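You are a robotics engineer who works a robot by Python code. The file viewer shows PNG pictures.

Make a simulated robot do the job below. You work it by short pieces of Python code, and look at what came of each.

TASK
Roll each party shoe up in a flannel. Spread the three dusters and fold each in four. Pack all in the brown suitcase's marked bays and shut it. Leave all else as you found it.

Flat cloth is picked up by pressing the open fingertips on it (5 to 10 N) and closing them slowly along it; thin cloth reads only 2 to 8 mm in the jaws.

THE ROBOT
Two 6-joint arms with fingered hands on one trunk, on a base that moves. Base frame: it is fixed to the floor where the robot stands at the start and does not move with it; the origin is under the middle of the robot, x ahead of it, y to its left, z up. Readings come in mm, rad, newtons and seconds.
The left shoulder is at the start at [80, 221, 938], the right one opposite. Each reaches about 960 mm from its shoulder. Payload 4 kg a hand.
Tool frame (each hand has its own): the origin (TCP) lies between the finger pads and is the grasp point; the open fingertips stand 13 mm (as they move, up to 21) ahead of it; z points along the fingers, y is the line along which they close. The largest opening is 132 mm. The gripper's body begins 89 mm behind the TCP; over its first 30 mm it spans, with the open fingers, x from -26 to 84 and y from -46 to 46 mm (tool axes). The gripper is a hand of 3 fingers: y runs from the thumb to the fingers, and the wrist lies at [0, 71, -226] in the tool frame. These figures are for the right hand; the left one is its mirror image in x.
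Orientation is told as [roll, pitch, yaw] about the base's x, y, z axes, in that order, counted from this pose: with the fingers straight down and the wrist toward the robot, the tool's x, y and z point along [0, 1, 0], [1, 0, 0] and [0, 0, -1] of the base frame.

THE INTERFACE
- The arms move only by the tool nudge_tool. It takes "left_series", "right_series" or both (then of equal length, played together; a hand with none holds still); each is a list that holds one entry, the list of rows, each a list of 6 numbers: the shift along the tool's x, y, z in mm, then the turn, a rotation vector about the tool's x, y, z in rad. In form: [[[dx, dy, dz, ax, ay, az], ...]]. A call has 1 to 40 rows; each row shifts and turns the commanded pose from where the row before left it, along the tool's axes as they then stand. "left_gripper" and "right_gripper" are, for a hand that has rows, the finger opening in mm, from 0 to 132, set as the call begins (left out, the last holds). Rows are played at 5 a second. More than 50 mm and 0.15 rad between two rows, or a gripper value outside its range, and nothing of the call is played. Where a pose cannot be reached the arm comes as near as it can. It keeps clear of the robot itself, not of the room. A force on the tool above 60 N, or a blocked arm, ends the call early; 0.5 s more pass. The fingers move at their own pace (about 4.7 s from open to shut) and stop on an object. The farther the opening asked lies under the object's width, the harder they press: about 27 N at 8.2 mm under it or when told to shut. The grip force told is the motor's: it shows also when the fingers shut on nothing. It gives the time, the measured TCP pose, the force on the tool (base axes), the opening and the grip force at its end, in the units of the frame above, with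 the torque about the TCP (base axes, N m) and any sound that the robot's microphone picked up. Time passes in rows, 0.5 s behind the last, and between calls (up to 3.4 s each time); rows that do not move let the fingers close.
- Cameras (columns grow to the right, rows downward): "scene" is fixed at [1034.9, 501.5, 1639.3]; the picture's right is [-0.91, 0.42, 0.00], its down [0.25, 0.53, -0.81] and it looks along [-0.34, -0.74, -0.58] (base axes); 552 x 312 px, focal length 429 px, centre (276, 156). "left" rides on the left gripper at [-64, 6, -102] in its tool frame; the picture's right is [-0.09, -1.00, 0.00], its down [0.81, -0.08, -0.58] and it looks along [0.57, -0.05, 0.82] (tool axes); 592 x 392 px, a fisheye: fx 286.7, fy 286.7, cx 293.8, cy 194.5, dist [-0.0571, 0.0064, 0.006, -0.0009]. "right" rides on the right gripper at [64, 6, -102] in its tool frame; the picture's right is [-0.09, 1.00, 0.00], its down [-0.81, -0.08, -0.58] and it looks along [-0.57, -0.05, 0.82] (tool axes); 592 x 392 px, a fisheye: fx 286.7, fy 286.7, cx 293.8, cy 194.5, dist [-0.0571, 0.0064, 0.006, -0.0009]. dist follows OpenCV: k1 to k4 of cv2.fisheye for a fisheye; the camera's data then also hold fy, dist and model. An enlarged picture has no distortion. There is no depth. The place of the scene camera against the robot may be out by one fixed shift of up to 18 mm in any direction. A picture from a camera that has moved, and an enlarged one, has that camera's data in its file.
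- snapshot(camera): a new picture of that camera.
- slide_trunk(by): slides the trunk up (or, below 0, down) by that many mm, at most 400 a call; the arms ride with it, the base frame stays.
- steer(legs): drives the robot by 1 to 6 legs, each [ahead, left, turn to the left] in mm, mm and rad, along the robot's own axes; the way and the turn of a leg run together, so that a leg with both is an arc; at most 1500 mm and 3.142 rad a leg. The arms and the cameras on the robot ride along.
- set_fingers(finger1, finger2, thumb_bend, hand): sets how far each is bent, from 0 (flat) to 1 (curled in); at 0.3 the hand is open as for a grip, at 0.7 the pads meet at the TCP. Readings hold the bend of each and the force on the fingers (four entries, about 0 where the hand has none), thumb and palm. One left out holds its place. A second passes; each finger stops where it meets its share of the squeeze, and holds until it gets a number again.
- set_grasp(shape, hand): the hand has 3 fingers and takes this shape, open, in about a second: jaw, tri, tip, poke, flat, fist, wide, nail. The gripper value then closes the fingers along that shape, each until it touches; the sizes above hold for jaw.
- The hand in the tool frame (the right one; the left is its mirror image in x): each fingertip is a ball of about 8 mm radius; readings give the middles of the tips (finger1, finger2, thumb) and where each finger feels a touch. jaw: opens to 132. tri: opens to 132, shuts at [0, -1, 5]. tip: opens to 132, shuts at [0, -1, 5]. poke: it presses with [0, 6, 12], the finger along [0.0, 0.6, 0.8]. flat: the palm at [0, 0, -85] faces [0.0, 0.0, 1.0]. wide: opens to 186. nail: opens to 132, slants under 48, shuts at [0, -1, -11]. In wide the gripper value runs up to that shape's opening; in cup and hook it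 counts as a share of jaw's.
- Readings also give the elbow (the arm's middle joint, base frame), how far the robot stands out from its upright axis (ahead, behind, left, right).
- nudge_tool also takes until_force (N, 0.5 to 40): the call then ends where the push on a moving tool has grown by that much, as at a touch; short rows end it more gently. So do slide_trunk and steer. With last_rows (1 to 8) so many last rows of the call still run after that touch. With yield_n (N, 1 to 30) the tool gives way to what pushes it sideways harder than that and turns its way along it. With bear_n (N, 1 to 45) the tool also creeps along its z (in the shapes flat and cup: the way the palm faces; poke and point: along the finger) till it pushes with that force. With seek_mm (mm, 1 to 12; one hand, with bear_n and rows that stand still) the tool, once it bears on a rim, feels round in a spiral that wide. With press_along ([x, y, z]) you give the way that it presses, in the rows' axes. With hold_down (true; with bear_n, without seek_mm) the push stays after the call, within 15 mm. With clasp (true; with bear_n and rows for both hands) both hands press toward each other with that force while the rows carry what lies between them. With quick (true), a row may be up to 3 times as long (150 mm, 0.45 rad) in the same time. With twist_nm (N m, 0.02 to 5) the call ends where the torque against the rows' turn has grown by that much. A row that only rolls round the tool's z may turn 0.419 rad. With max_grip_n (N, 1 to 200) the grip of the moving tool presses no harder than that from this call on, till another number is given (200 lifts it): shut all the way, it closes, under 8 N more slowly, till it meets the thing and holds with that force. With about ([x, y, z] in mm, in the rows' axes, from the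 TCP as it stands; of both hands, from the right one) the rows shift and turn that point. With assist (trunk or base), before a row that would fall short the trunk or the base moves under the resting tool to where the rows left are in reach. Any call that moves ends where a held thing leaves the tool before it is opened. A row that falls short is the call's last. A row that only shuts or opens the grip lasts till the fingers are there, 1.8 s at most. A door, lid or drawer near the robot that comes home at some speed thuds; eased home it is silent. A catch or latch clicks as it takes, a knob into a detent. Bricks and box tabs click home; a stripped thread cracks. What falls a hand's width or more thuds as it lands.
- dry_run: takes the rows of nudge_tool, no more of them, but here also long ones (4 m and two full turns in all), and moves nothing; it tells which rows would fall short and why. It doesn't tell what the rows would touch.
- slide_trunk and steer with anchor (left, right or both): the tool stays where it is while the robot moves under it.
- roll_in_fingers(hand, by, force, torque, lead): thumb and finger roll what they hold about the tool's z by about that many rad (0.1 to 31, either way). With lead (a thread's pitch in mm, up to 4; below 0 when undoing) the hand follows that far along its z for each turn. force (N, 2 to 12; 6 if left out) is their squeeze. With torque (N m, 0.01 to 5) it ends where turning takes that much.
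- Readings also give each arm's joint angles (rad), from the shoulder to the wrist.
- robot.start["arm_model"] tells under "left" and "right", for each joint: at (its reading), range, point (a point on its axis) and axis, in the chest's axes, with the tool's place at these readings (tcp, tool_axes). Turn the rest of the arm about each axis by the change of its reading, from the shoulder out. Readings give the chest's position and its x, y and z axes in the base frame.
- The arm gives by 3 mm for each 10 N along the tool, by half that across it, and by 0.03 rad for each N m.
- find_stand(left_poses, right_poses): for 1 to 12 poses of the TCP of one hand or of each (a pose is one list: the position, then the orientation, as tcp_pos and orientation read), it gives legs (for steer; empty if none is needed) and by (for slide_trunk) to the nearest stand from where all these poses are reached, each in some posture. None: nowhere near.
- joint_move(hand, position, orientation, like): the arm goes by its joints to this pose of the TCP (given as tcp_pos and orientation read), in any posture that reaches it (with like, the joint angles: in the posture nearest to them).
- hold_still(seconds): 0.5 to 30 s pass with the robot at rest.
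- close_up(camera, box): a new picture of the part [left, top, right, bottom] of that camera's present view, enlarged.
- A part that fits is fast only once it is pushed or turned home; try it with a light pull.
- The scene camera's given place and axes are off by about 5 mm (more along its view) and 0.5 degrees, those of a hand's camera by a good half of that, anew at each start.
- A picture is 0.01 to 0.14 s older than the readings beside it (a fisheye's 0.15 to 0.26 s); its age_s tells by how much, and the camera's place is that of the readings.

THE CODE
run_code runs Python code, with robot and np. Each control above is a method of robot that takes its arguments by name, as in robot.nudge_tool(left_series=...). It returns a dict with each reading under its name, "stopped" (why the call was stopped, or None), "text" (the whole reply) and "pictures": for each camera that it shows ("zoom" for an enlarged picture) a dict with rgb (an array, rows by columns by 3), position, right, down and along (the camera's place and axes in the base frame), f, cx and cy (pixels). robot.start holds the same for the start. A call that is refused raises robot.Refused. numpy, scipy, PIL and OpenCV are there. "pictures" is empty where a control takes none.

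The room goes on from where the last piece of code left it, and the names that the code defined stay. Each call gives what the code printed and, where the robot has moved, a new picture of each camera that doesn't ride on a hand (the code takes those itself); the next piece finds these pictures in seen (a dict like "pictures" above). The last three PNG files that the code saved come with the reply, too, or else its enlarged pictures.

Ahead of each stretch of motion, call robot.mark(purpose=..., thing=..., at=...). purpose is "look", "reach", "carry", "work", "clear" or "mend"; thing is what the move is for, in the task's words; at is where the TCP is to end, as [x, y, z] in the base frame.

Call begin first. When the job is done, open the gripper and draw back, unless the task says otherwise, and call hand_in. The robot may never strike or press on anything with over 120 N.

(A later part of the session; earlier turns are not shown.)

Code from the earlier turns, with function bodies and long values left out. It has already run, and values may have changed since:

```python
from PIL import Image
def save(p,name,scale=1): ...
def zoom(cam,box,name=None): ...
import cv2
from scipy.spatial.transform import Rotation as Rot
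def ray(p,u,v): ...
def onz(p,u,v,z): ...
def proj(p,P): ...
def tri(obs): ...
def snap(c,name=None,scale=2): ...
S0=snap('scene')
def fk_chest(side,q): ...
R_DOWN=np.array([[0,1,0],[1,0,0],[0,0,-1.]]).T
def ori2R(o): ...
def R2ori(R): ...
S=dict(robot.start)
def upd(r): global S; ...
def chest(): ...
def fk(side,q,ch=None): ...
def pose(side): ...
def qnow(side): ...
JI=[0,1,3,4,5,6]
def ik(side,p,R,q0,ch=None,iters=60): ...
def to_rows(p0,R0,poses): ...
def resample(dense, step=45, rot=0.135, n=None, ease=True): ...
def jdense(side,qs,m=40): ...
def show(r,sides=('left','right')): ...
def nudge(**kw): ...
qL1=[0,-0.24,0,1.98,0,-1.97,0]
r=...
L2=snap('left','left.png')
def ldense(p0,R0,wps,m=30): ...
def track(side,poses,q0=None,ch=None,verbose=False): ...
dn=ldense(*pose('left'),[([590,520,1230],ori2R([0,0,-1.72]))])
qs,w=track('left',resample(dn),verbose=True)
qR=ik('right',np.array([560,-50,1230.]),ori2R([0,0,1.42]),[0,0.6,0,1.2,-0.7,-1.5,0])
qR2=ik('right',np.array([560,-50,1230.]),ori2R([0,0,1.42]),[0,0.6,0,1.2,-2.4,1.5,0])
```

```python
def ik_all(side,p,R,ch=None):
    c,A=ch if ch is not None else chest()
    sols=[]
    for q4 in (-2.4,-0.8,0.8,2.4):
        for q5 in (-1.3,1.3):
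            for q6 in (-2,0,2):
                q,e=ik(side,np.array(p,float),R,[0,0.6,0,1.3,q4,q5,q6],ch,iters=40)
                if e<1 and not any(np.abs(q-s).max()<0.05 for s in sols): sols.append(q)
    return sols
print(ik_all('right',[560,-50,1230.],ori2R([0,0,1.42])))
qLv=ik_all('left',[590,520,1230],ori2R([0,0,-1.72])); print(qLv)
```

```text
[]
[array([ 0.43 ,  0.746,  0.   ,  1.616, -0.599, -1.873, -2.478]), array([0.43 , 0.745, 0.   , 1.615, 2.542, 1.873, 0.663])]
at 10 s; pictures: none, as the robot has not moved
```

```python
dn,qs=jdense('left',[qLv[0]])
for (p,R) in dn[::5]: print(p.round(),R2ori(R).round(2), (p+R@[0,80,13]).round())
rows=to_rows(*pose('left'),resample(dn))
r=robot.dry_run(left_series=[rows]); print(r['text'])
if 'every row is in reach' in r['text']:
    robot.mark(purpose='look',thing='shoes, flannels and dusters',at=[590,520,1230])
    r=nudge(left_series=[rows]); show(r)
    L3=snap('left','left.png')
```

```text
[411. 220. 902.] [-0.   -0.47  0.  ] [488. 220. 926.]
[471. 231. 929.] [ 0.03 -0.54 -0.25] [544. 213. 959.]
[521. 250. 960.] [ 0.1  -0.58 -0.52] [586. 214. 993.]
[560. 277. 995.] [ 0.19 -0.55 -0.8 ] [ 614.  225. 1026.]
[ 589.  313. 1033.] [ 0.25 -0.48 -1.04] [ 630.  248. 1058.]
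[ 606.  356. 1074.] [ 0.26 -0.37 -1.25] [ 634.  282. 1091.]
[ 612.  407. 1120.] [ 0.23 -0.24 -1.43] [ 626.  327. 1126.]
[ 607.  462. 1171.] [ 0.14 -0.11 -1.58] [ 608.  381. 1167.]
[ 590.  520. 1230.] [ 0.   -0.   -1.72] [ 578.  441. 1217.]
every row is in reach
left fingertips at the last pose, as now bent (base frame): [[566.0, 448.0, 1227.0], [590.0, 445.0, 1227.0], [600.0, 594.0, 1229.0]]
t 14.5 stopped: None
  left pos [589.3, 519.8, 1231.7] ori [-0.002, 0.002, -1.723] F [0.3, -2.0, 0.2] w 131.9 gf 0.1 q [0.431, 0.744, 0.0, 1.641, -0.602, -1.887, -2.492]
  right pos [271.9, -204.2, 1537.0] ori [-0.002, 0.003, 0.0] F [0.1, -0.1, -0.3] w 131.9 gf 0.0 q [-0.059, 1.34, 0.0, 2.253, -0.042, 1.991, 0.028]
  > left joints allow a turn about the tool's z of: [0.698, -0.349]
at 14 s; pictures: scene, left.png
```

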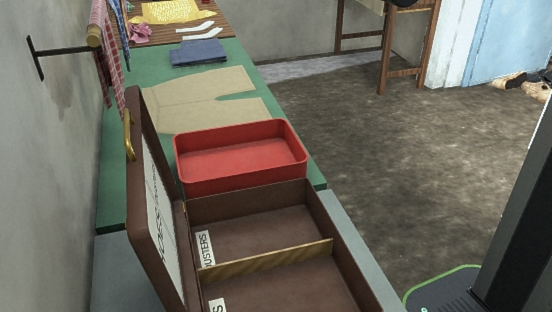

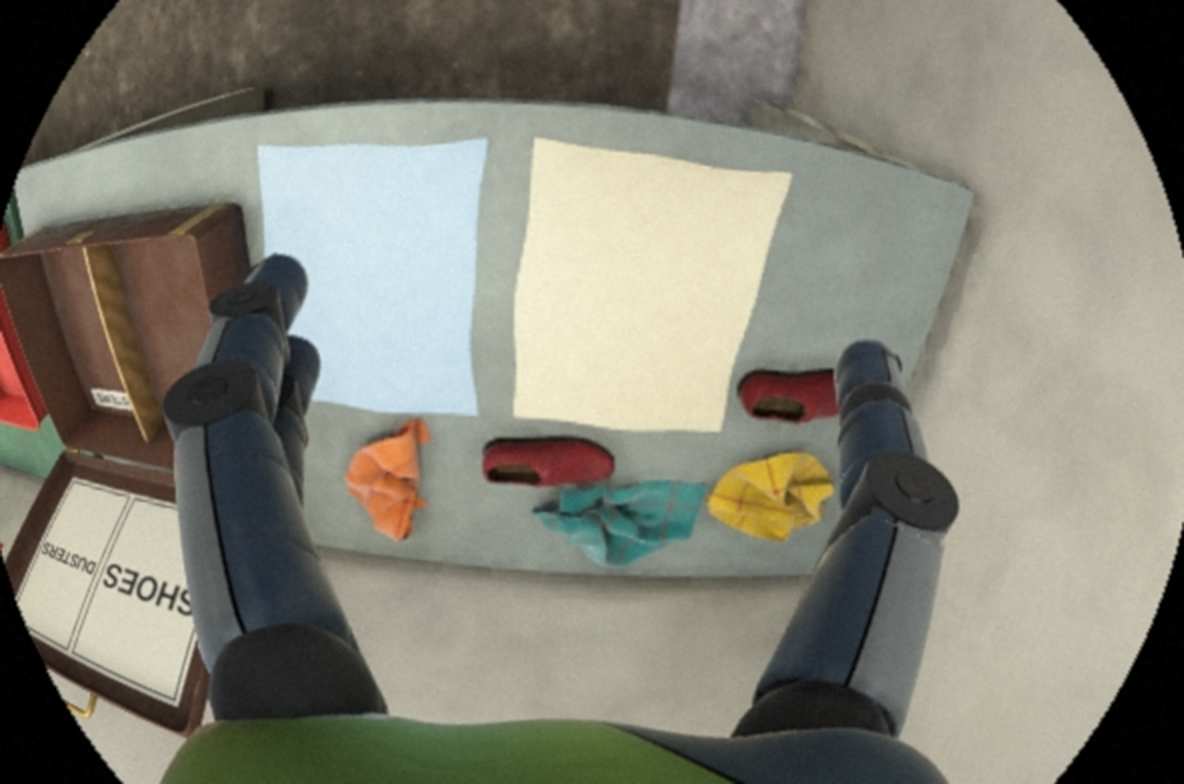

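```python
for a,b in [((413,64),(258,146)),((385,438),(487,139)),((388,485),(535,138)),((398,625),(791,174)),((430,700),(973,191)),((175,280),(477,415))]:
    print(tri([(L2,a[0]/2,a[1]/2),(L3,b[0]/2,b[1]/2)]))
Z3a=zoom('left',[225,205,325,255],'z1.png')
Z3b=zoom('left',[255,170,440,295],'z2.png')
Z3c=zoom('left',[150,190,250,290],'z3.png')
```

```text
(array([570.254, 167.655, 784.525]), array([0.808, 0.808]))
(array([612.881, 421.551, 781.419]), array([0.641, 0.641]))
(array([616.22 , 468.608, 784.214]), array([0.449, 0.449]))
(array([658.781, 723.825, 782.018]), array([0.726, 0.726]))
(array([661.815, 977.787, 769.971]), array([1.969, 1.969]))
(array([939.221, 365.883, 784.688]), array([2.403, 2.403]))
at 14 s; pictures: z1.png, z2.png, z3.png
```

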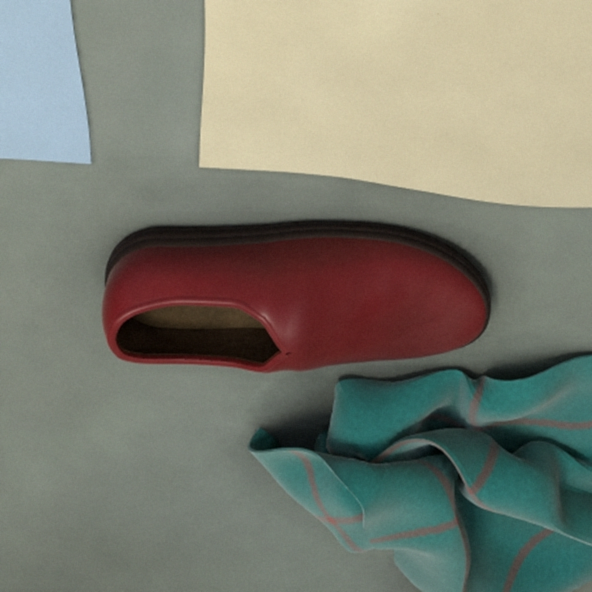

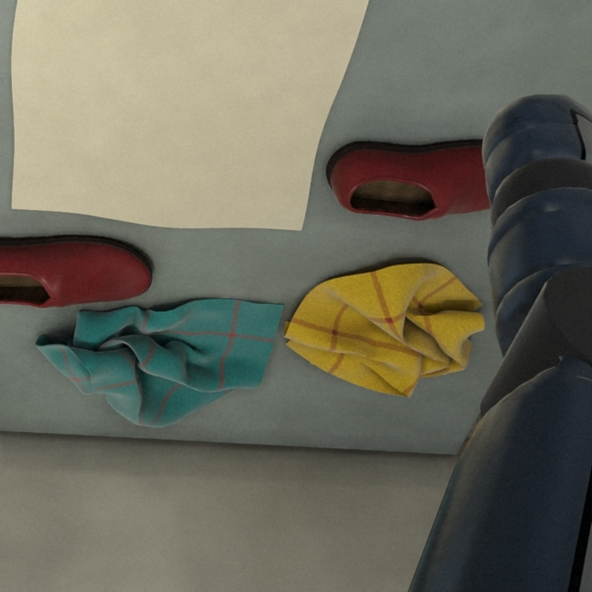

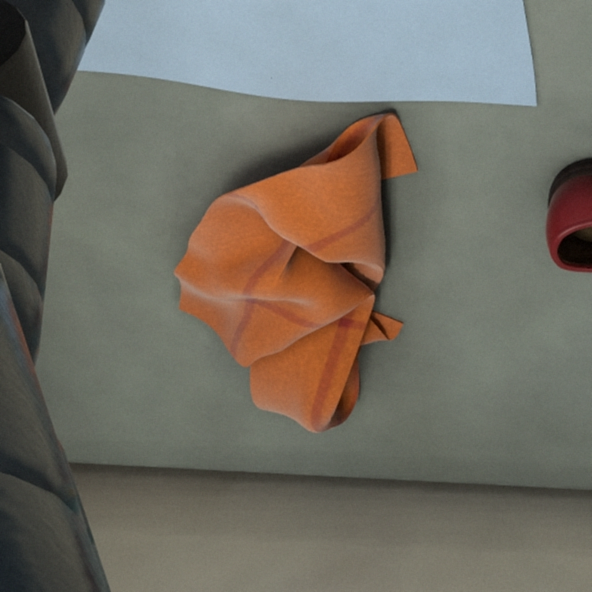

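```python
from PIL import ImageDraw
ZT=782.
E=np.array([onz(L3,u/2,v/2,ZT) for u,v in [(20,171),(200,120),(440,101),(670,115),(900,163),(973,191)]]); print(E)
c=np.polyfit(E[:,1],E[:,0],1); print(c)
TA=-np.arctan(c[0]); TO=np.array([c[1],0,0]); print(TA,TO)
RT=Rot.from_euler('z',TA).as_matrix()
def T2B(u,v,h=0): return TO+RT@np.array([u,v,0.])+np.array([0,0,ZT+h])
def B2T(P):
    d=(np.asarray(P,float)-TO)@RT; return d-np.array([0,0,ZT])
def ortho(p,ur,vr,h=0,res=1.0,name=None,grid=50,pts=None,gain=1.0):
    # picture: up = +u (away from robot), left = +v
    us=np.arange(ur[1],ur[0],-res); vs=np.arange(vr[1],vr[0],-res)
    U,V=np.meshgrid(us,vs,indexing='ij')
    P=TO+np.stack([U,V,np.zeros_like(U)],-1)@RT.T+np.array([0,0,ZT+h])
    uv=proj(p,P).astype(np.float32)
    im=cv2.remap(p['rgb'],uv[...,0]-0.5,uv[...,1]-0.5,cv2.INTER_CUBIC)
    if gain!=1: im=np.clip(im.astype(float)*gain,0,255).astype(np.uint8)
    raw=im.copy()
    if name:
        I=Image.fromarray(im); D=ImageDraw.Draw(I,'RGBA')
        if grid:
            for u in np.arange(np.ceil(ur[0]/grid)*grid,ur[1],grid):
                y=(ur[1]-u)/res; D.line([(0,y),(I.width,y)],fill=(255,255,255,60)); D.text((2,y-11),'%d'%u,fill=(255,255,0,255))
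            for v in np.arange(np.ceil(vr[0]/grid)*grid,vr[1],grid):
                x=(vr[1]-v)/res; D.line([(x,0),(x,I.height)],fill=(255,255,255,60)); D.text((x+2,2),'%d'%v,fill=(255,255,0,255))
        for q in (pts or []):
            x=(vr[1]-q[1])/res;y=(ur[1]-q[0])/res; D.ellipse([x-3,y-3,x+3,y+3],outline=(255,0,255,255))
        I.save(name)
    return raw
ortho(L3,(-50,750),(-450,1050),res=1.2,name='o1.png')
ortho(S0,(-50,750),(-750,250),res=1.2,name='o2.png')
```

```text
[[ 462.473 -324.099  782.   ]
 [ 518.136   89.282  782.   ]
 [ 566.578  380.023  782.   ]
 [ 599.078  598.756  782.   ]
 [ 635.619  855.651  782.   ]
 [ 657.14   968.861  782.   ]]
[  0.151 508.717]
-0.14944186465090972 [508.717   0.      0.   ]
at 14 s; pictures: o1.png, o2.png
```

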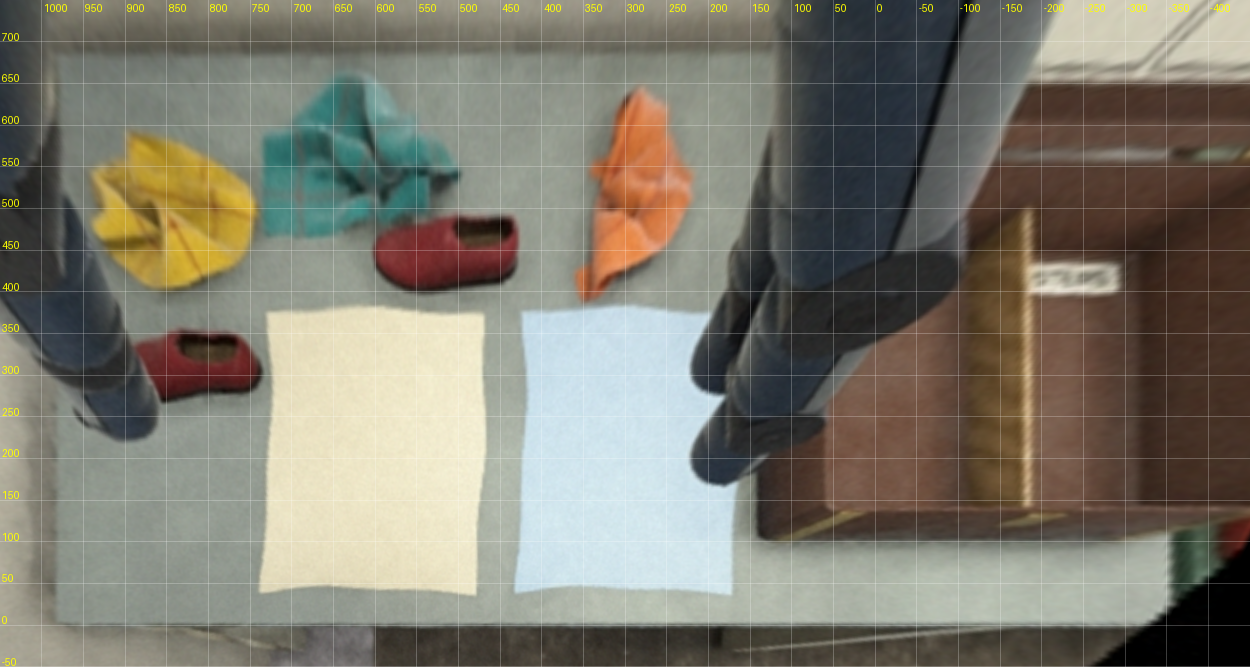

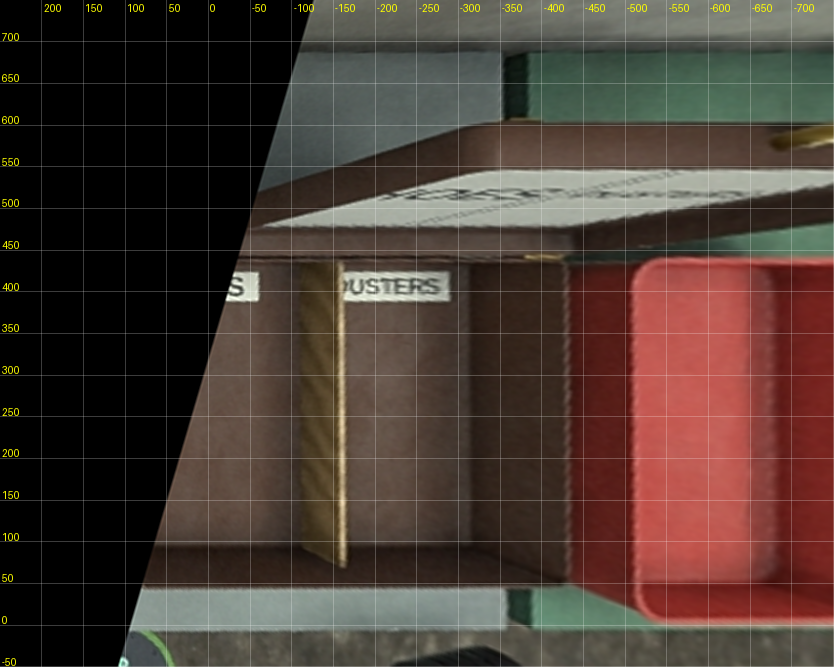

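```python
def base_pose():
    c,A=chest(); return c[:2].copy(), np.arctan2(A[1,0],A[0,0])
def leg_to(u,v,head=0.0):
    b,h=base_pose(); tgt=T2B(u,v)[:2]; th=TA+head-h
    d=np.array([[np.cos(h),np.sin(h)],[-np.sin(h),np.cos(h)]])@(tgt-b)
    if abs(th)>1e-4:
        V=np.array([[np.sin(th)/th,-(1-np.cos(th))/th],[(1-np.cos(th))/th,np.sin(th)/th]]); d=np.linalg.solve(V,d)
    return [float(d[0]),float(d[1]),float(th)]
def chest_at(u,v,z,head=0.0):
    c=T2B(u,v); c[2]=z; return c,Rot.from_euler('z',TA+head).as_matrix()
def RTab(yaw=0,pitch=0,roll=0):
    # tool attitude: yaw about vertical, then lean about table v (pitch) and table u (roll)
    return RT@Rot.from_euler('x',roll).as_matrix()@Rot.from_euler('y',pitch).as_matrix()@Rot.from_euler('z',yaw).as_matrix()@R_DOWN
def mark(purpose,thing,P): robot.mark(purpose=purpose,thing=thing,at=[float(x) for x in np.round(P)])
for z in (1280,1350,1420):
  ch=chest_at(-300,300,z)
  print('chest',z)
  for (u,v,h,yaw) in [(433,515,20,-2.95),(433,515,150,-2.95),(60,400,15,-np.pi),(60,400,150,-np.pi),(360,400,15,-np.pi),(200,400,150,-np.pi),(200,300,20,-np.pi),(550,400,15,-np.pi)]:
    q,e=ik('left',T2B(u,v,h),RTab(yaw),[0,0.4,0,1.4,-0.2,-1.2,-2.7],ch); print((u,v,h),q[JI],round(e,1),B2T(fk('left',q,ch)[2][3]).round())
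print(leg_to(-300,300))
```

```text
chest 1280
(433, 515, 20) [-0.033  0.603  1.174 -0.161 -1.1   -2.895] 0.0 [ 21. 513. 212.]
(433, 515, 150) [-0.033  0.702  1.389 -0.145 -1.411 -2.945] 0.0 [ 49. 512. 237.]
(60, 400, 15) [-0.518 -0.322  2.326 -0.328 -1.388 -2.667] 0.0 [-294.  562.  130.]
(60, 400, 150) [-0.517 -0.071  2.566 -0.337 -1.865 -2.831] 5.9 [-212.  515.  122.]
(360, 400, 15) [-0.232  0.422  1.455 -0.158 -1.2   -2.905] 0.0 [-39. 477. 172.]
(200, 400, 150) [-0.33   0.222  2.205 -0.213 -1.756 -2.924] 0.0 [-109.  482.  141.]
(200, 300, 20) [-0.56   0.14   1.873 -0.352 -1.409 -2.633] 0.0 [-146.  473.  133.]
(550, 400, 15) [-0.17   1.01   0.435 -0.131 -0.748 -2.92 ] 38.2 [110. 463. 332.]
chest 1350
(433, 515, 20) [-0.033  0.603  0.969 -0.184 -0.898 -2.853] 0.0 [ 22. 513. 282.]
(433, 515, 150) [-0.033  0.635  1.295 -0.151 -1.251 -2.921] 0.0 [ 31. 512. 290.]
(60, 400, 15) [-0.519 -0.366  2.15  -0.35  -1.18  -2.59 ] 0.0 [-308.  570.  204.]
(60, 400, 150) [-0.518 -0.232  2.464 -0.323 -1.604 -2.74 ] 0.0 [-265.  545.  195.]
(360, 400, 15) [-0.232  0.401  1.283 -0.175 -1.01  -2.869] 0.0 [-45. 479. 239.]
(200, 400, 150) [-0.33   0.102  2.114 -0.209 -1.549 -2.879] 0.0 [-150.  496.  199.]
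(200, 300, 20) [-0.561  0.097  1.718 -0.371 -1.223 -2.56 ] 0.0 [-159.  481.  199.]
(550, 400, 15) [-0.17   0.857  0.565 -0.13  -0.692 -2.918] 59.6 [ 81. 468. 353.]
chest 1420
(433, 515, 20) [-0.033  0.684  0.616 -0.244 -0.632 -2.77 ] 0.1 [ 44. 512. 373.]
(433, 515, 150) [-0.033  0.6    1.15  -0.163 -1.073 -2.89 ] 0.0 [ 21. 513. 351.]
(60, 400, 15) [-0.519 -0.367  1.947 -0.39  -0.99  -2.506] 0.0 [-308.  570.  274.]
(60, 400, 150) [-0.518 -0.326  2.315 -0.329 -1.372 -2.661] 0.0 [-295.  562.  271.]
(360, 400, 15) [-0.232  0.425  1.042 -0.207 -0.796 -2.816] 0.0 [-38. 477. 313.]
(200, 400, 150) [-0.331  0.021  1.986 -0.215 -1.345 -2.835] 0.0 [-179.  506.  264.]
(200, 300, 20) [-0.561  0.09   1.522 -0.407 -1.036 -2.475] 0.0 [-161.  483.  269.]
(550, 400, 15) [-0.17   0.747  0.6   -0.168 -0.555 -2.872] 86.5 [ 56. 473. 390.]
[226.04363033243706, 358.3131569648698, -0.14944186465090972]
at 14 s; pictures: none, as the robot has not moved
```

```python
mark('reach','first party shoe',T2B(290,820,310))
r=upd(robot.steer(legs=[leg_to(-300,300)])); show(r); print(r['robot x, y, heading'],r['chest position'])
L4=snap('left','left.png')
Z4=zoom('left',[200,60,420,280],'z1.png')
r=upd(robot.slide_trunk(by=float(1350-S['chest position'][2]))); show(r)
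print(B2T(S['chest position']),base_pose())
L5=snap('left','left2.png')
```

```text
t 17.9 stopped: None
  left pos [910.8, 766.6, 1232.7] ori [-0.002, 0.002, -1.871] F [0.1, -1.0, 0.0] w 131.9 gf 0.1 q [0.431, 0.742, 0.0, 1.644, -0.602, -1.888, -2.494]
  right pos [489.5, 97.5, 1536.8] ori [0.0, 0.002, -0.148] F [-0.3, 0.1, 0.2] w 131.9 gf 0.2 q [-0.059, 1.342, 0.0, 2.257, -0.042, 1.988, 0.028]
[252.5, 341.8, -0.149] [256.5, 340.1, 1487.6]
t 20.3 stopped: None
  left pos [910.8, 767.1, 1095.8] ori [-0.002, 0.002, -1.871] F [0.2, -0.7, 0.5] w 131.9 gf 0.1 q [0.431, 0.744, 0.0, 1.642, -0.602, -1.888, -2.494]
  right pos [489.1, 97.7, 1399.8] ori [-0.002, 0.003, -0.148] F [0.2, 0.1, 0.4] w 131.9 gf 0.0 q [-0.059, 1.34, 0.0, 2.257, -0.04, 1.988, 0.028]
[-300.399  299.109  568.7  ] (array([256.2, 340.5]), np.float64(-0.14824711845821284))
at 20 s; pictures: scene, left.png, z1.png, left2.png
```

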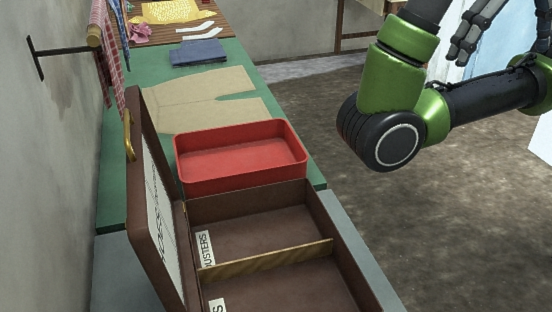

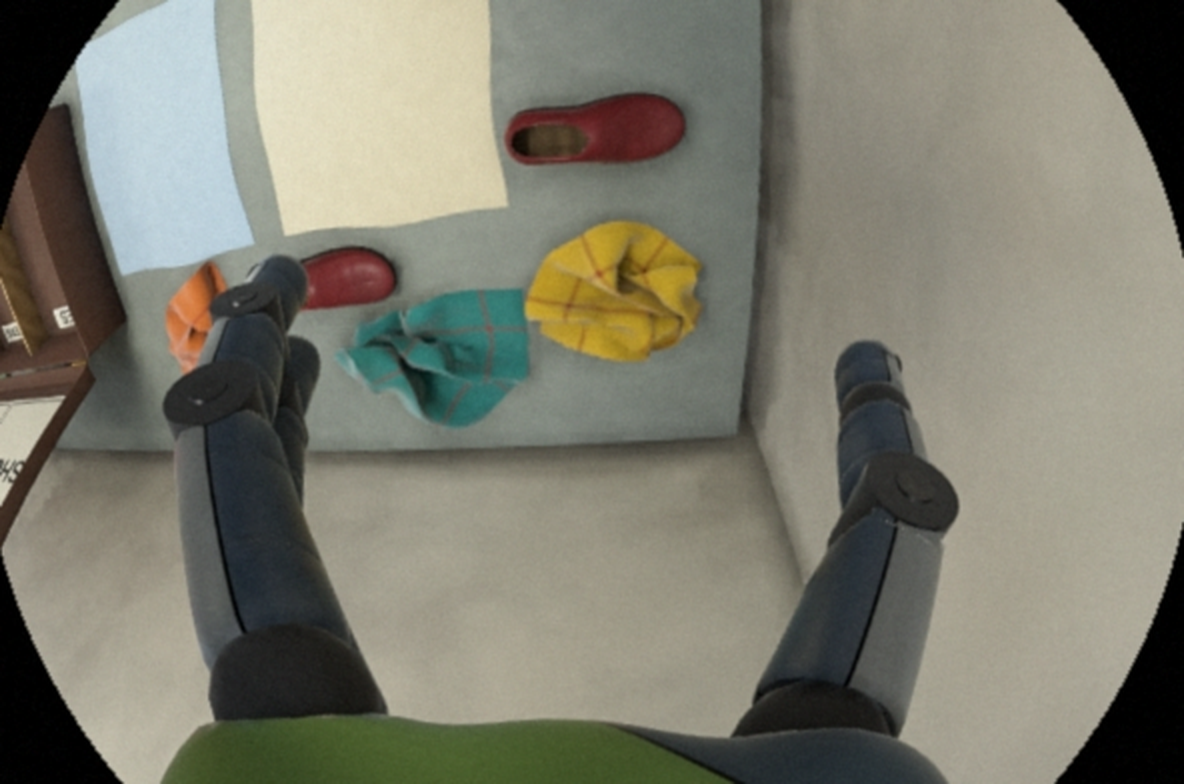

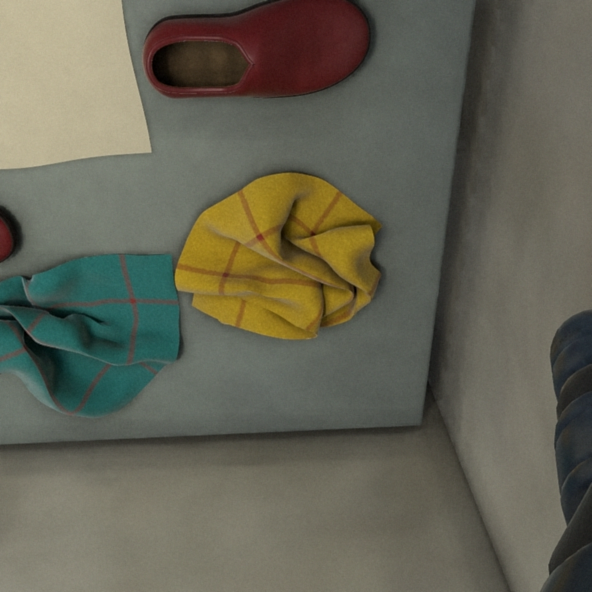

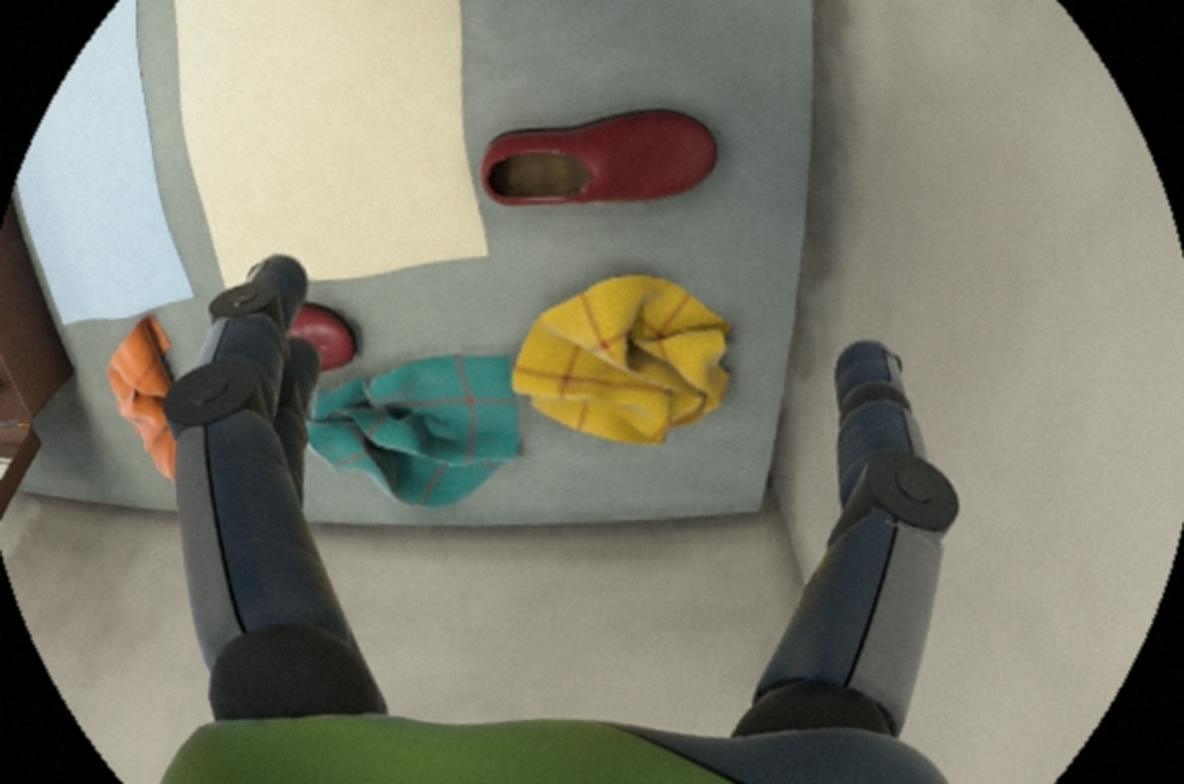

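```python
def triT(obs):
    X,r=tri(obs); return B2T(X).round(1), r.round(1)
print('shoe2 throat',triT([(Z3b,437,208),(Z4,255,64)]))
print('shoe2 heel top',triT([(Z3b,349,196),(Z4,152,63)]))
print('cream far-left corner',triT([(Z3b,303,230),(Z4,152,152)]))
print('cream far-right corner',triT([(Z3a,200,167),(L4,284/2,235/2)]))
print('blue far-left corner',triT([(Z3a,92,163),(L4,254/2,245/2),(L5,193/2,296/2)]))
print('teal corner',triT([(Z3b,283,305),(Z4,173,255)]))
for h in (40,45,50): print(h,B2T(onz(Z3a,288,352,ZT+h)),B2T(onz(Z3a,116,338,ZT+h)))
ortho(L5,(200,700),(450,1000),res=0.6,name='o1.png',h=10)
ortho(Z3a,(350,550),(400,650),res=0.3,name='o2.png',h=4,grid=20)
```

```text
shoe2 throat (array([311.5, 822.8,  38.3]), array([1.7, 1.7]))
shoe2 heel top (array([306.8, 748.2,  36.9]), array([1.7, 1.7]))
cream far-left corner (array([380.9, 734.1,  -5.7]), array([0.5, 0.5]))
cream far-right corner (array([376. , 470.8,  -1.5]), array([0., 0.]))
blue far-left corner (array([380.4, 424. ,  -4.2]), array([0.5, 1.4, 0.9]))
teal corner (array([479.6, 738.7, -10.9]), array([0.7, 0.7]))
40 [440.923 513.965  40.   ] [439.148 440.362  40.   ]
45 [436.022 514.024  45.   ] [434.264 441.139  45.   ]
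50 [431.121 514.083  50.   ] [429.381 441.917  50.   ]
at 20 s; pictures: o1.png, o2.png
```

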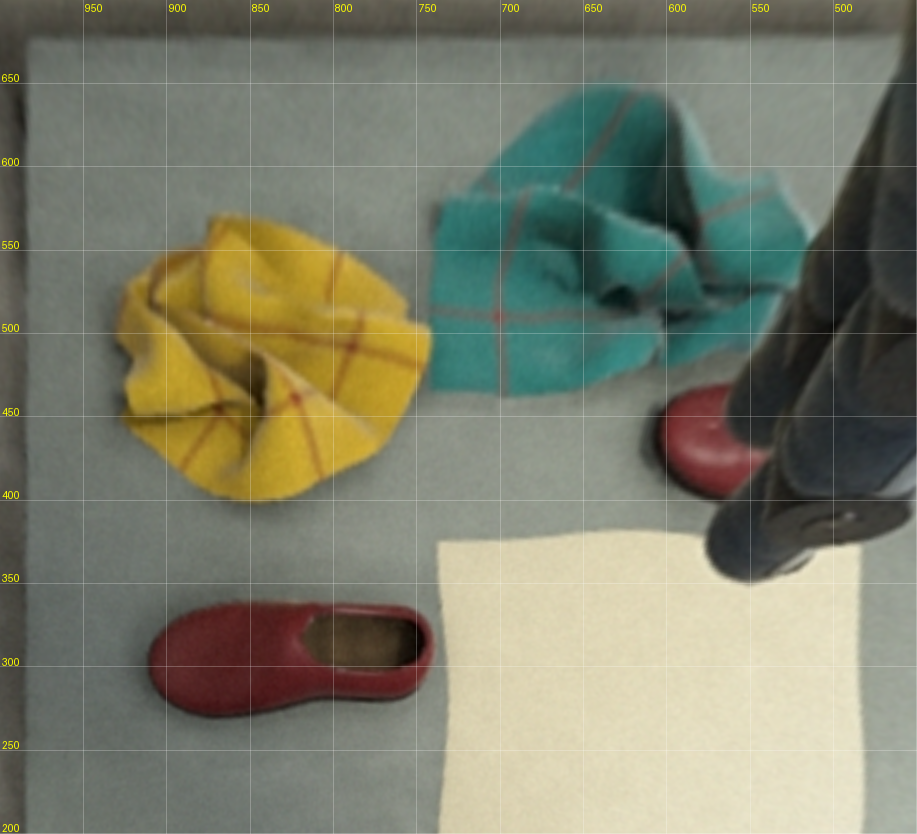

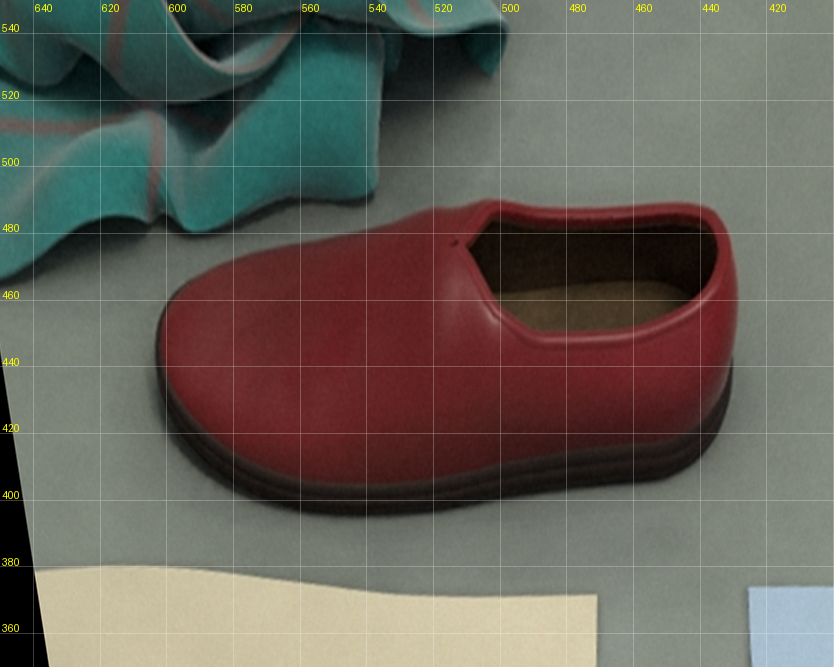

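```python
def TP(side):
    p,R=pose(side); return B2T(p).round(1)
qRt,e=ik('right',T2B(90,215,200),RTab(3.05),[0.3,0,0,2.2,0.3,-1.5,2.7]); print(qRt,e)
dnR,qs=jdense('right',[qRt])
for (p,R),q in list(zip(dnR,qs))[::4]: print(B2T(p).round(),q[JI].round(2))
print(len(resample(dnR)))
dnL=ldense(*pose('left'),[(T2B(435,510,140),RTab(-2.98))])
track('left',resample(dnL),verbose=True)
n=len(resample(dnR))
rR=to_rows(*pose('right'),resample(dnR,n=n)); rL=to_rows(*pose('left'),resample(dnL,n=n))
print(np.abs(rR).max(0))
r=robot.dry_run(left_series=[rL],right_series=[rR]); print(r['text'])
```

```text
[-0.525  0.017  0.     2.432 -0.394 -1.828  3.002] 167.25095576932796
[-37.  94. 619.] [-0.06  1.34  2.26 -0.04  1.99  0.03]
[-110.   78.  646.] [-0.11  1.21  2.27 -0.08  1.61  0.33]
[-142.   64.  718.] [-0.15  1.08  2.29 -0.11  1.22  0.62]
[-110.   58.  804.] [-0.2   0.94  2.31 -0.15  0.84  0.92]
[-15.  68. 862.] [-0.25  0.81  2.33 -0.18  0.46  1.22]
[115.  93. 857.] [-0.29  0.68  2.34 -0.22  0.08  1.51]
[236. 128. 775.] [-0.34  0.55  2.36 -0.25 -0.3   1.81]
[307. 160. 632.] [-0.39  0.41  2.38 -0.29 -0.68  2.11]
[304. 180. 464.] [-0.43  0.28  2.4  -0.32 -1.06  2.41]
[228. 183. 315.] [-0.48  0.15  2.41 -0.36 -1.45  2.7 ]
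[105. 172. 216.] [-0.53  0.02  2.43 -0.39 -1.83  3.  ]
44
[ 916.  751. 1087.] [-0.    0.   -1.93] [ 0.4   0.73  1.64 -0.58 -1.86 -2.51] err 0.0 elb [ 633.  617. 1095.] wr [ 891.  684. 1313.]
[ 926.  718. 1070.] [-0.    0.   -2.06] [ 0.35  0.69  1.65 -0.54 -1.81 -2.54] err 0.0 elb [ 627.  601. 1085.] wr [ 893.  655. 1295.]
[ 937.  685. 1052.] [-0.    0.   -2.19] [ 0.3   0.65  1.65 -0.49 -1.76 -2.57] err 0.0 elb [ 620.  586. 1076.] wr [ 896.  627. 1278.]
[ 947.  652. 1035.] [-0.    0.   -2.31] [ 0.25  0.63  1.64 -0.45 -1.7  -2.6 ] err 0.0 elb [ 615.  572. 1070.] wr [ 900.  600. 1261.]
[ 958.  620. 1018.] [-0.    0.   -2.44] [ 0.2   0.61  1.62 -0.41 -1.63 -2.64] err 0.0 elb [ 610.  559. 1065.] wr [ 904.  574. 1243.]
[ 968.  587. 1000.] [-0.    0.   -2.56] [ 0.15  0.6   1.58 -0.36 -1.57 -2.68] err 0.0 elb [ 607.  548. 1062.] wr [ 909.  548. 1226.]
[978. 554. 983.] [-0.    0.   -2.69] [ 0.1   0.59  1.54 -0.31 -1.49 -2.72] err 0.0 elb [ 605.  537. 1060.] wr [ 915.  523. 1208.]
[989. 521. 965.] [-0.    0.   -2.81] [ 0.06  0.59  1.48 -0.27 -1.42 -2.78] err 0.0 elb [ 605.  526. 1061.] wr [ 922.  499. 1191.]
[999. 489. 948.] [-0.    0.   -2.94] [ 0.02  0.6   1.4  -0.22 -1.34 -2.84] err 0.0 elb [ 607.  516. 1063.] wr [ 930.  474. 1174.]
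[1010.  456.  931.] [-0.    0.   -3.07] [-0.02  0.62  1.32 -0.16 -1.26 -2.91] err 0.0 elb [ 611.  506. 1068.] wr [ 939.  451. 1156.]
[1015.  440.  922.] [ 0.    0.   -3.13] [-0.04  0.64  1.26 -0.14 -1.22 -2.94] err 0.0 elb [ 614.  500. 1072.] wr [ 944.  439. 1148.]
[35.883 32.841 13.612  0.117  0.131  0.042]
Traceback (most recent call last):
  File "code18", line 13, in <module>
    r=robot.dry_run(left_series=[rL],right_series=[rR]); print(r['text'])
Refused: the rows must be a list of 1 to 40 entries
at 20 s; pictures: none, as the robot has not moved
```

```python
QN=[-0.3,0.2,0,1.8,-0.3,-1.3,-2.7]
qRt,e=ik('right',T2B(100,215,210),RTab(np.pi),QN); print(qRt,e)
dnR,qs=jdense('right',[qRt])
for (p,R),q in list(zip(dnR,qs))[::4]: print(B2T(p).round(),q[JI].round(2))
n=len(resample(dnR,step=48,rot=0.147)); print(n)
n=min(n,40)
rR=to_rows(*pose('right'),resample(dnR,step=48,rot=0.147,n=n)); rL=to_rows(*pose('left'),resample(dnL,n=n))
a=np.array(rR); print(np.linalg.norm(a[:,:3],axis=1).max(),np.linalg.norm(a[:,3:],axis=1).max())
r=robot.dry_run(left_series=[rL],right_series=[rR]); print(r['text'])
```

```text
[-0.495  0.01   0.     2.448 -0.32  -1.81  -2.826] 0.0008519936571859075
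[-37.  94. 619.] [-0.06  1.34  2.26 -0.04  1.99  0.03]
[-111.  128.  644.] [-0.1   1.21  2.28 -0.07  1.61 -0.26]
[-147.  159.  714.] [-0.15  1.07  2.3  -0.1   1.23 -0.54]
[-123.  191.  799.] [-0.19  0.94  2.31 -0.12  0.85 -0.83]
[-38. 227. 856.] [-0.23  0.81  2.33 -0.15  0.47 -1.11]
[ 85. 265. 852.] [-0.28  0.67  2.35 -0.18  0.09 -1.4 ]
[203. 298. 773.] [-0.32  0.54  2.37 -0.21 -0.29 -1.68]
[277. 316. 630.] [-0.36  0.41  2.39 -0.24 -0.67 -1.97]
[281. 309. 461.] [-0.41  0.28  2.41 -0.26 -1.05 -2.26]
[215. 273. 309.] [-0.45  0.14  2.43 -0.29 -1.43 -2.54]
[100. 215. 210.] [-0.5   0.01  2.45 -0.32 -1.81 -2.83]
40
43.36025644476211 0.14662191865946614
right hand would fall short: row 2, 3, 4, 5, 6, 7, 8, 9, 10, 11, 12, 38, 39, 40 (row 2: the arm would meet the robot's body; short by 6.0 mm and 0.035 rad; another posture of the arm reaches the last pose; with assist the robot looks for a place from which the rows are in reach)
left fingertips at the last pose, as now bent (base frame): [[941.0, 451.0, 916.0], [942.0, 427.0, 916.0], [1090.0, 441.0, 917.0]]
right fingertips at the last pose, as now bent (base frame): [[564.0, 197.0, 987.0], [568.0, 221.0, 987.0], [714.0, 187.0, 988.0]]
at 20 s; pictures: scene
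```

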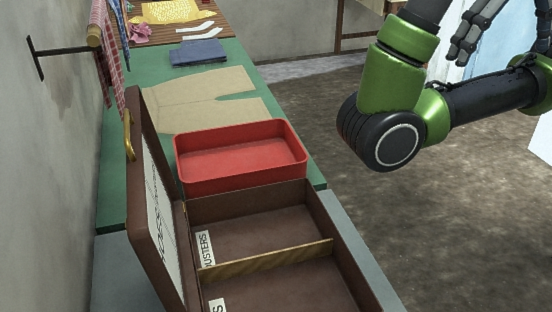

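```python
def rowmax(rows):
    a=np.array(rows); return np.linalg.norm(a[:,:3],axis=1).max(),np.linalg.norm(a[:,3:],axis=1).max()
qRt,e=ik('right',T2B(130,215,160),RTab(np.pi),QN); print(qRt,e)
for mid in ([-0.1,1.0,0,1.85,-0.08,1.45,-0.3],[-0.1,0.95,0,2.0,-0.08,1.4,-0.3]):
    dnR,qs=jdense('right',[mid,qRt])
    for (p,R),q in list(zip(dnR,qs))[::8]: print(B2T(p).round(),q[JI].round(2))
    n=len(resample(dnR,step=48,rot=0.147,ease=False)); print(n)
    if n>40: continue
    rR=to_rows(*pose('right'),resample(dnR,step=48,rot=0.147,n=n)); rL=to_rows(*pose('left'),resample(dnL,n=n))
    print(rowmax(rR))
    r=robot.dry_run(left_series=[rL],right_series=[rR]); print(r['text'])
```

```text
[-0.45  -0.025  0.     2.3   -0.284 -1.626 -2.802] 0.01227719331788797
[-37.  94. 619.] [-0.06  1.34  2.26 -0.04  1.99  0.03]
[-47. 103. 633.] [-0.07  1.27  2.18 -0.05  1.88 -0.04]
[-49. 112. 653.] [-0.08  1.2   2.09 -0.06  1.77 -0.1 ]
[-42. 123. 677.] [-0.08  1.14  2.01 -0.06  1.67 -0.17]
[-22. 134. 701.] [-0.09  1.07  1.93 -0.07  1.56 -0.23]
[ 10. 147. 722.] [-0.1   1.    1.85 -0.08  1.45 -0.3 ]
[ 82. 222. 801.] [-0.17  0.79  1.94 -0.12  0.83 -0.8 ]
[237. 292. 764.] [-0.24  0.59  2.03 -0.16  0.22 -1.3 ]
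[347. 331. 573.] [-0.31  0.38  2.12 -0.2  -0.4  -1.8 ]
[306. 305. 323.] [-0.38  0.18  2.21 -0.24 -1.01 -2.3 ]
[130. 215. 160.] [-0.45 -0.03  2.3  -0.28 -1.63 -2.8 ]
39
(np.float64(42.955764537466806), np.float64(0.1466295076883715))
every row is in reach
left fingertips at the last pose, as now bent (base frame): [[941.0, 451.0, 914.0], [941.0, 427.0, 914.0], [1090.0, 441.0, 915.0]]
right fingertips at the last pose, as now bent (base frame): [[594.0, 192.0, 937.0], [598.0, 216.0, 937.0], [743.0, 182.0, 938.0]]
[-37.  94. 619.] [-0.06  1.34  2.26 -0.04  1.99  0.03]
[-53. 102. 626.] [-0.07  1.26  2.21 -0.05  1.87 -0.04]
[-62. 111. 641.] [-0.08  1.18  2.15 -0.06  1.75 -0.1 ]
[-62. 121. 661.] [-0.08  1.11  2.1  -0.06  1.64 -0.17]
[-53. 132. 684.] [-0.09  1.03  2.05 -0.07  1.52 -0.23]
[-31. 143. 706.] [-0.1   0.95  2.   -0.08  1.4  -0.3 ]
[ 42. 214. 797.] [-0.17  0.75  2.06 -0.12  0.79 -0.8 ]
[206. 284. 771.] [-0.24  0.56  2.12 -0.16  0.19 -1.3 ]
[330. 325. 583.] [-0.31  0.36  2.18 -0.2  -0.42 -1.8 ]
[300. 302. 329.] [-0.38  0.17  2.24 -0.24 -1.02 -2.3 ]
[130. 215. 160.] [-0.45 -0.03  2.3  -0.28 -1.63 -2.8 ]
39
(np.float64(42.713850183046205), np.float64(0.14663328130035536))
every row is in reach
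left fingertips at the last pose, as now bent (base frame): [[941.0, 451.0, 914.0], [941.0, 427.0, 914.0], [1090.0, 441.0, 915.0]]
right fingertips at the last pose, as now bent (base frame): [[595.0, 193.0, 937.0], [598.0, 217.0, 937.0], [744.0, 183.0, 938.0]]
at 20 s; pictures: scene
```

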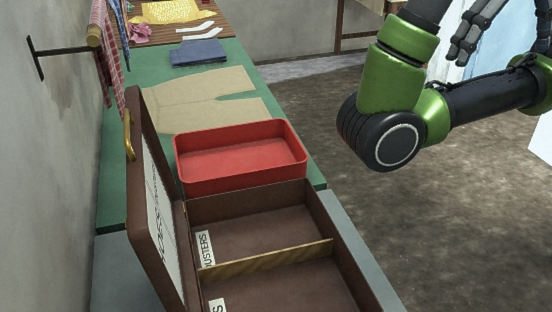

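```python
qRt,e=ik('right',T2B(130,125,195),RTab(2.88),QN); print(qRt,e)
dnR,qs=jdense('right',[[-0.1,1.0,0,1.85,-0.08,1.45,-0.3],qRt])
n=40
rR=to_rows(*pose('right'),resample(dnR,step=48,rot=0.147,n=n)); rL=to_rows(*pose('left'),resample(dnL,n=n))
print(rowmax(rR))
r=robot.dry_run(left_series=[rL],right_series=[rR]); print(r['text'])
if 'every row is in reach' in r['text']:
    mark('reach','first party shoe',T2B(435,510,140))
    r=nudge(left_series=[rL],right_series=[rR],left_gripper=90,right_gripper=40); show(r)
    print(r['left_fingertips'],r['right_fingertips'])
    L6=snap('left','left.png');R6=snap('right','right.png')
```

```text
[-0.223 -0.012  0.     2.413 -0.31  -1.755 -2.815] 0.05119415125666532
(np.float64(41.96708514905773), np.float64(0.14505656684038154))
every row is in reach
left fingertips at the last pose, as now bent (base frame): [[941.0, 451.0, 916.0], [942.0, 427.0, 916.0], [1090.0, 441.0, 917.0]]
right fingertips at the last pose, as now bent (base frame): [[583.0, 123.0, 972.0], [592.0, 145.0, 972.0], [724.0, 74.0, 973.0]]
t 29.6 stopped: None
  left pos [1015.0, 440.2, 921.3] ori [-0.005, -0.004, -3.131] F [-0.2, -1.5, -0.8] w 89.2 gf 0.0 q [-0.037, 0.635, 0.0, 1.274, -0.138, -1.225, -2.948]
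  right pos [656.0, 103.7, 977.2] ori [-0.002, 0.002, 2.73] F [-0.1, 0.0, -0.1] w 39.1 gf 0.1 q [-0.225, -0.014, 0.0, 2.423, -0.312, -1.756, -2.813]
  > left joints allow a turn about the tool's z of: [0.0, -1.745]
  > right joints allow a turn about the tool's z of: [0.524, -0.175]
[[-12.1, 53.7, 5.1], [12.0, 53.1, 5.1], [-0.7, -53.7, 3.6]] [[13.2, 28.6, 6.3], [-11.6, 27.6, 6.0], [-0.2, -29.1, 3.8]]
at 30 s; pictures: scene, left.png, right.png
```

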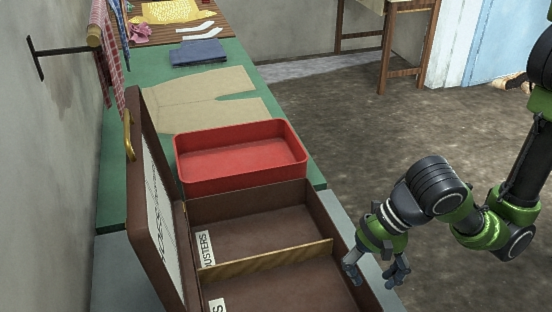

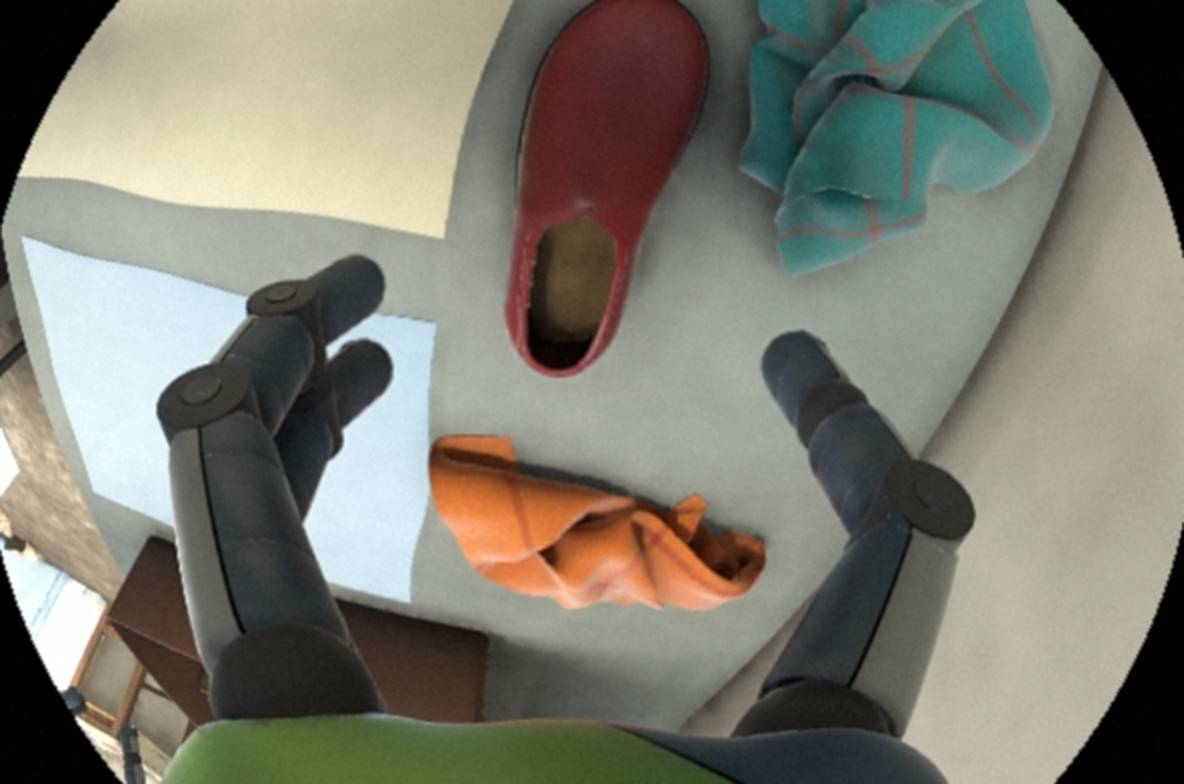

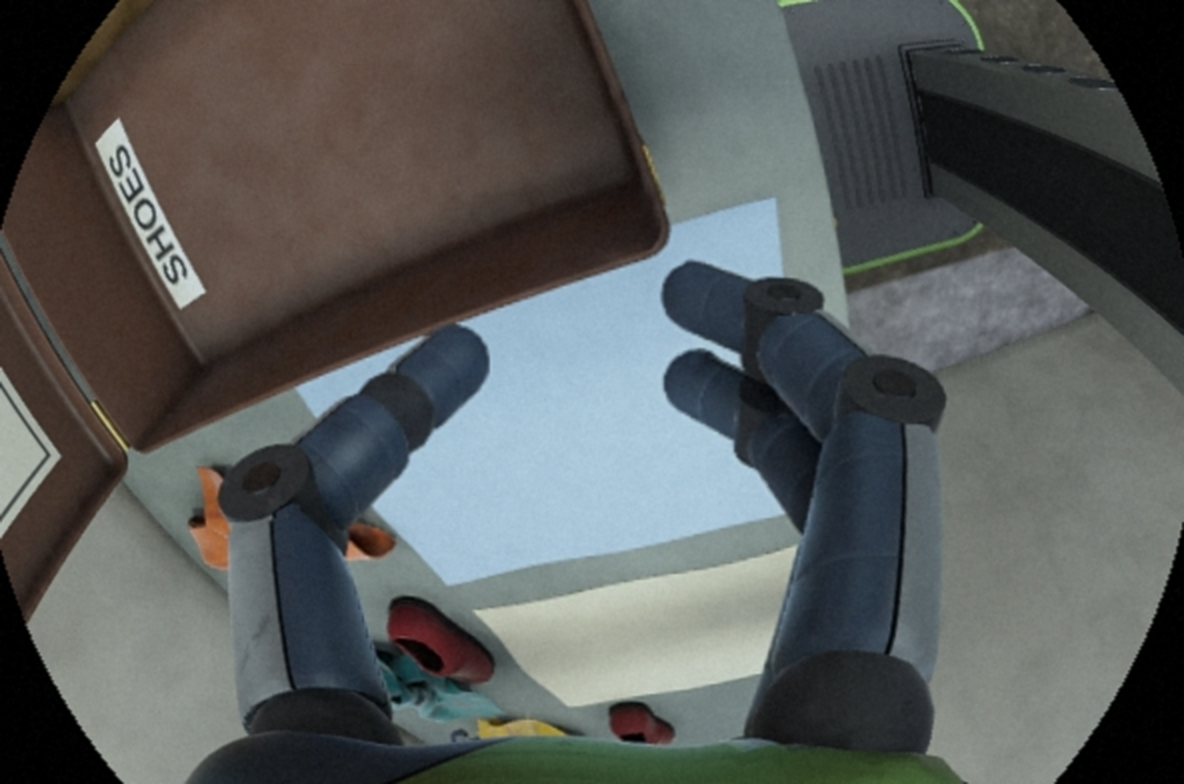

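```python
print('throat',triT([(Z3a,288,352),(L6,585/2,207/2)]),'heel',triT([(Z3a,116,338),(L6,557/2,374/2)]))
print('blue far-left',triT([(Z3a,92,163),(L6,436/2,323/2),(R6,447/2,585/2)]))
print('cream far-right',triT([(Z3a,200,167),(L6,444/2,239/2),(R6,473/2,610/2)]))
print('blue near-right',triT([(L3,258/2,146/2),(L6,93/2,490/2),(R6,776/2,198/2)]))
print('blue near-left',triT([(L3,487/2,139/2),(L6,22/2,236/2),(L2,385/2,438/2)]))
print('blue far-right',B2T(onz(L6,411/2,602/2,ZT)))
print('case front-left rim',triT([(R6,668/2,245/2),(L6,108/2,620/2)]))
ortho(L6,(350,700),(400,680),res=0.4,name='o1.png',h=15,grid=20)
ortho(R6,(0,450),(100,500),res=0.6,name='o2.png',h=0,grid=20)
```

```text
throat (array([433.4, 515.3,  47. ]), array([1.3, 1.3])) heel (array([440.2, 440.2,  38.9]), array([0.1, 0.1]))
blue far-left (array([379.7, 425.9,  -2.9]), array([1.3, 1.8, 1.6]))
cream far-right (array([377.4, 471.6,  -2.6]), array([1. , 1.4, 1.2]))
blue near-right (array([ 37. , 175.1,  -1.8]), array([3. , 2.5, 1.2]))
blue near-left (array([ 41. , 433.6,  -2.4]), array([1.6, 1.5, 1.2]))
blue far-right [377.239 175.97   -0.   ]
case front-left rim (array([106.5, 142.8, 100.2]), array([1.7, 1.7]))
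at 30 s; pictures: o1.png, o2.png
```

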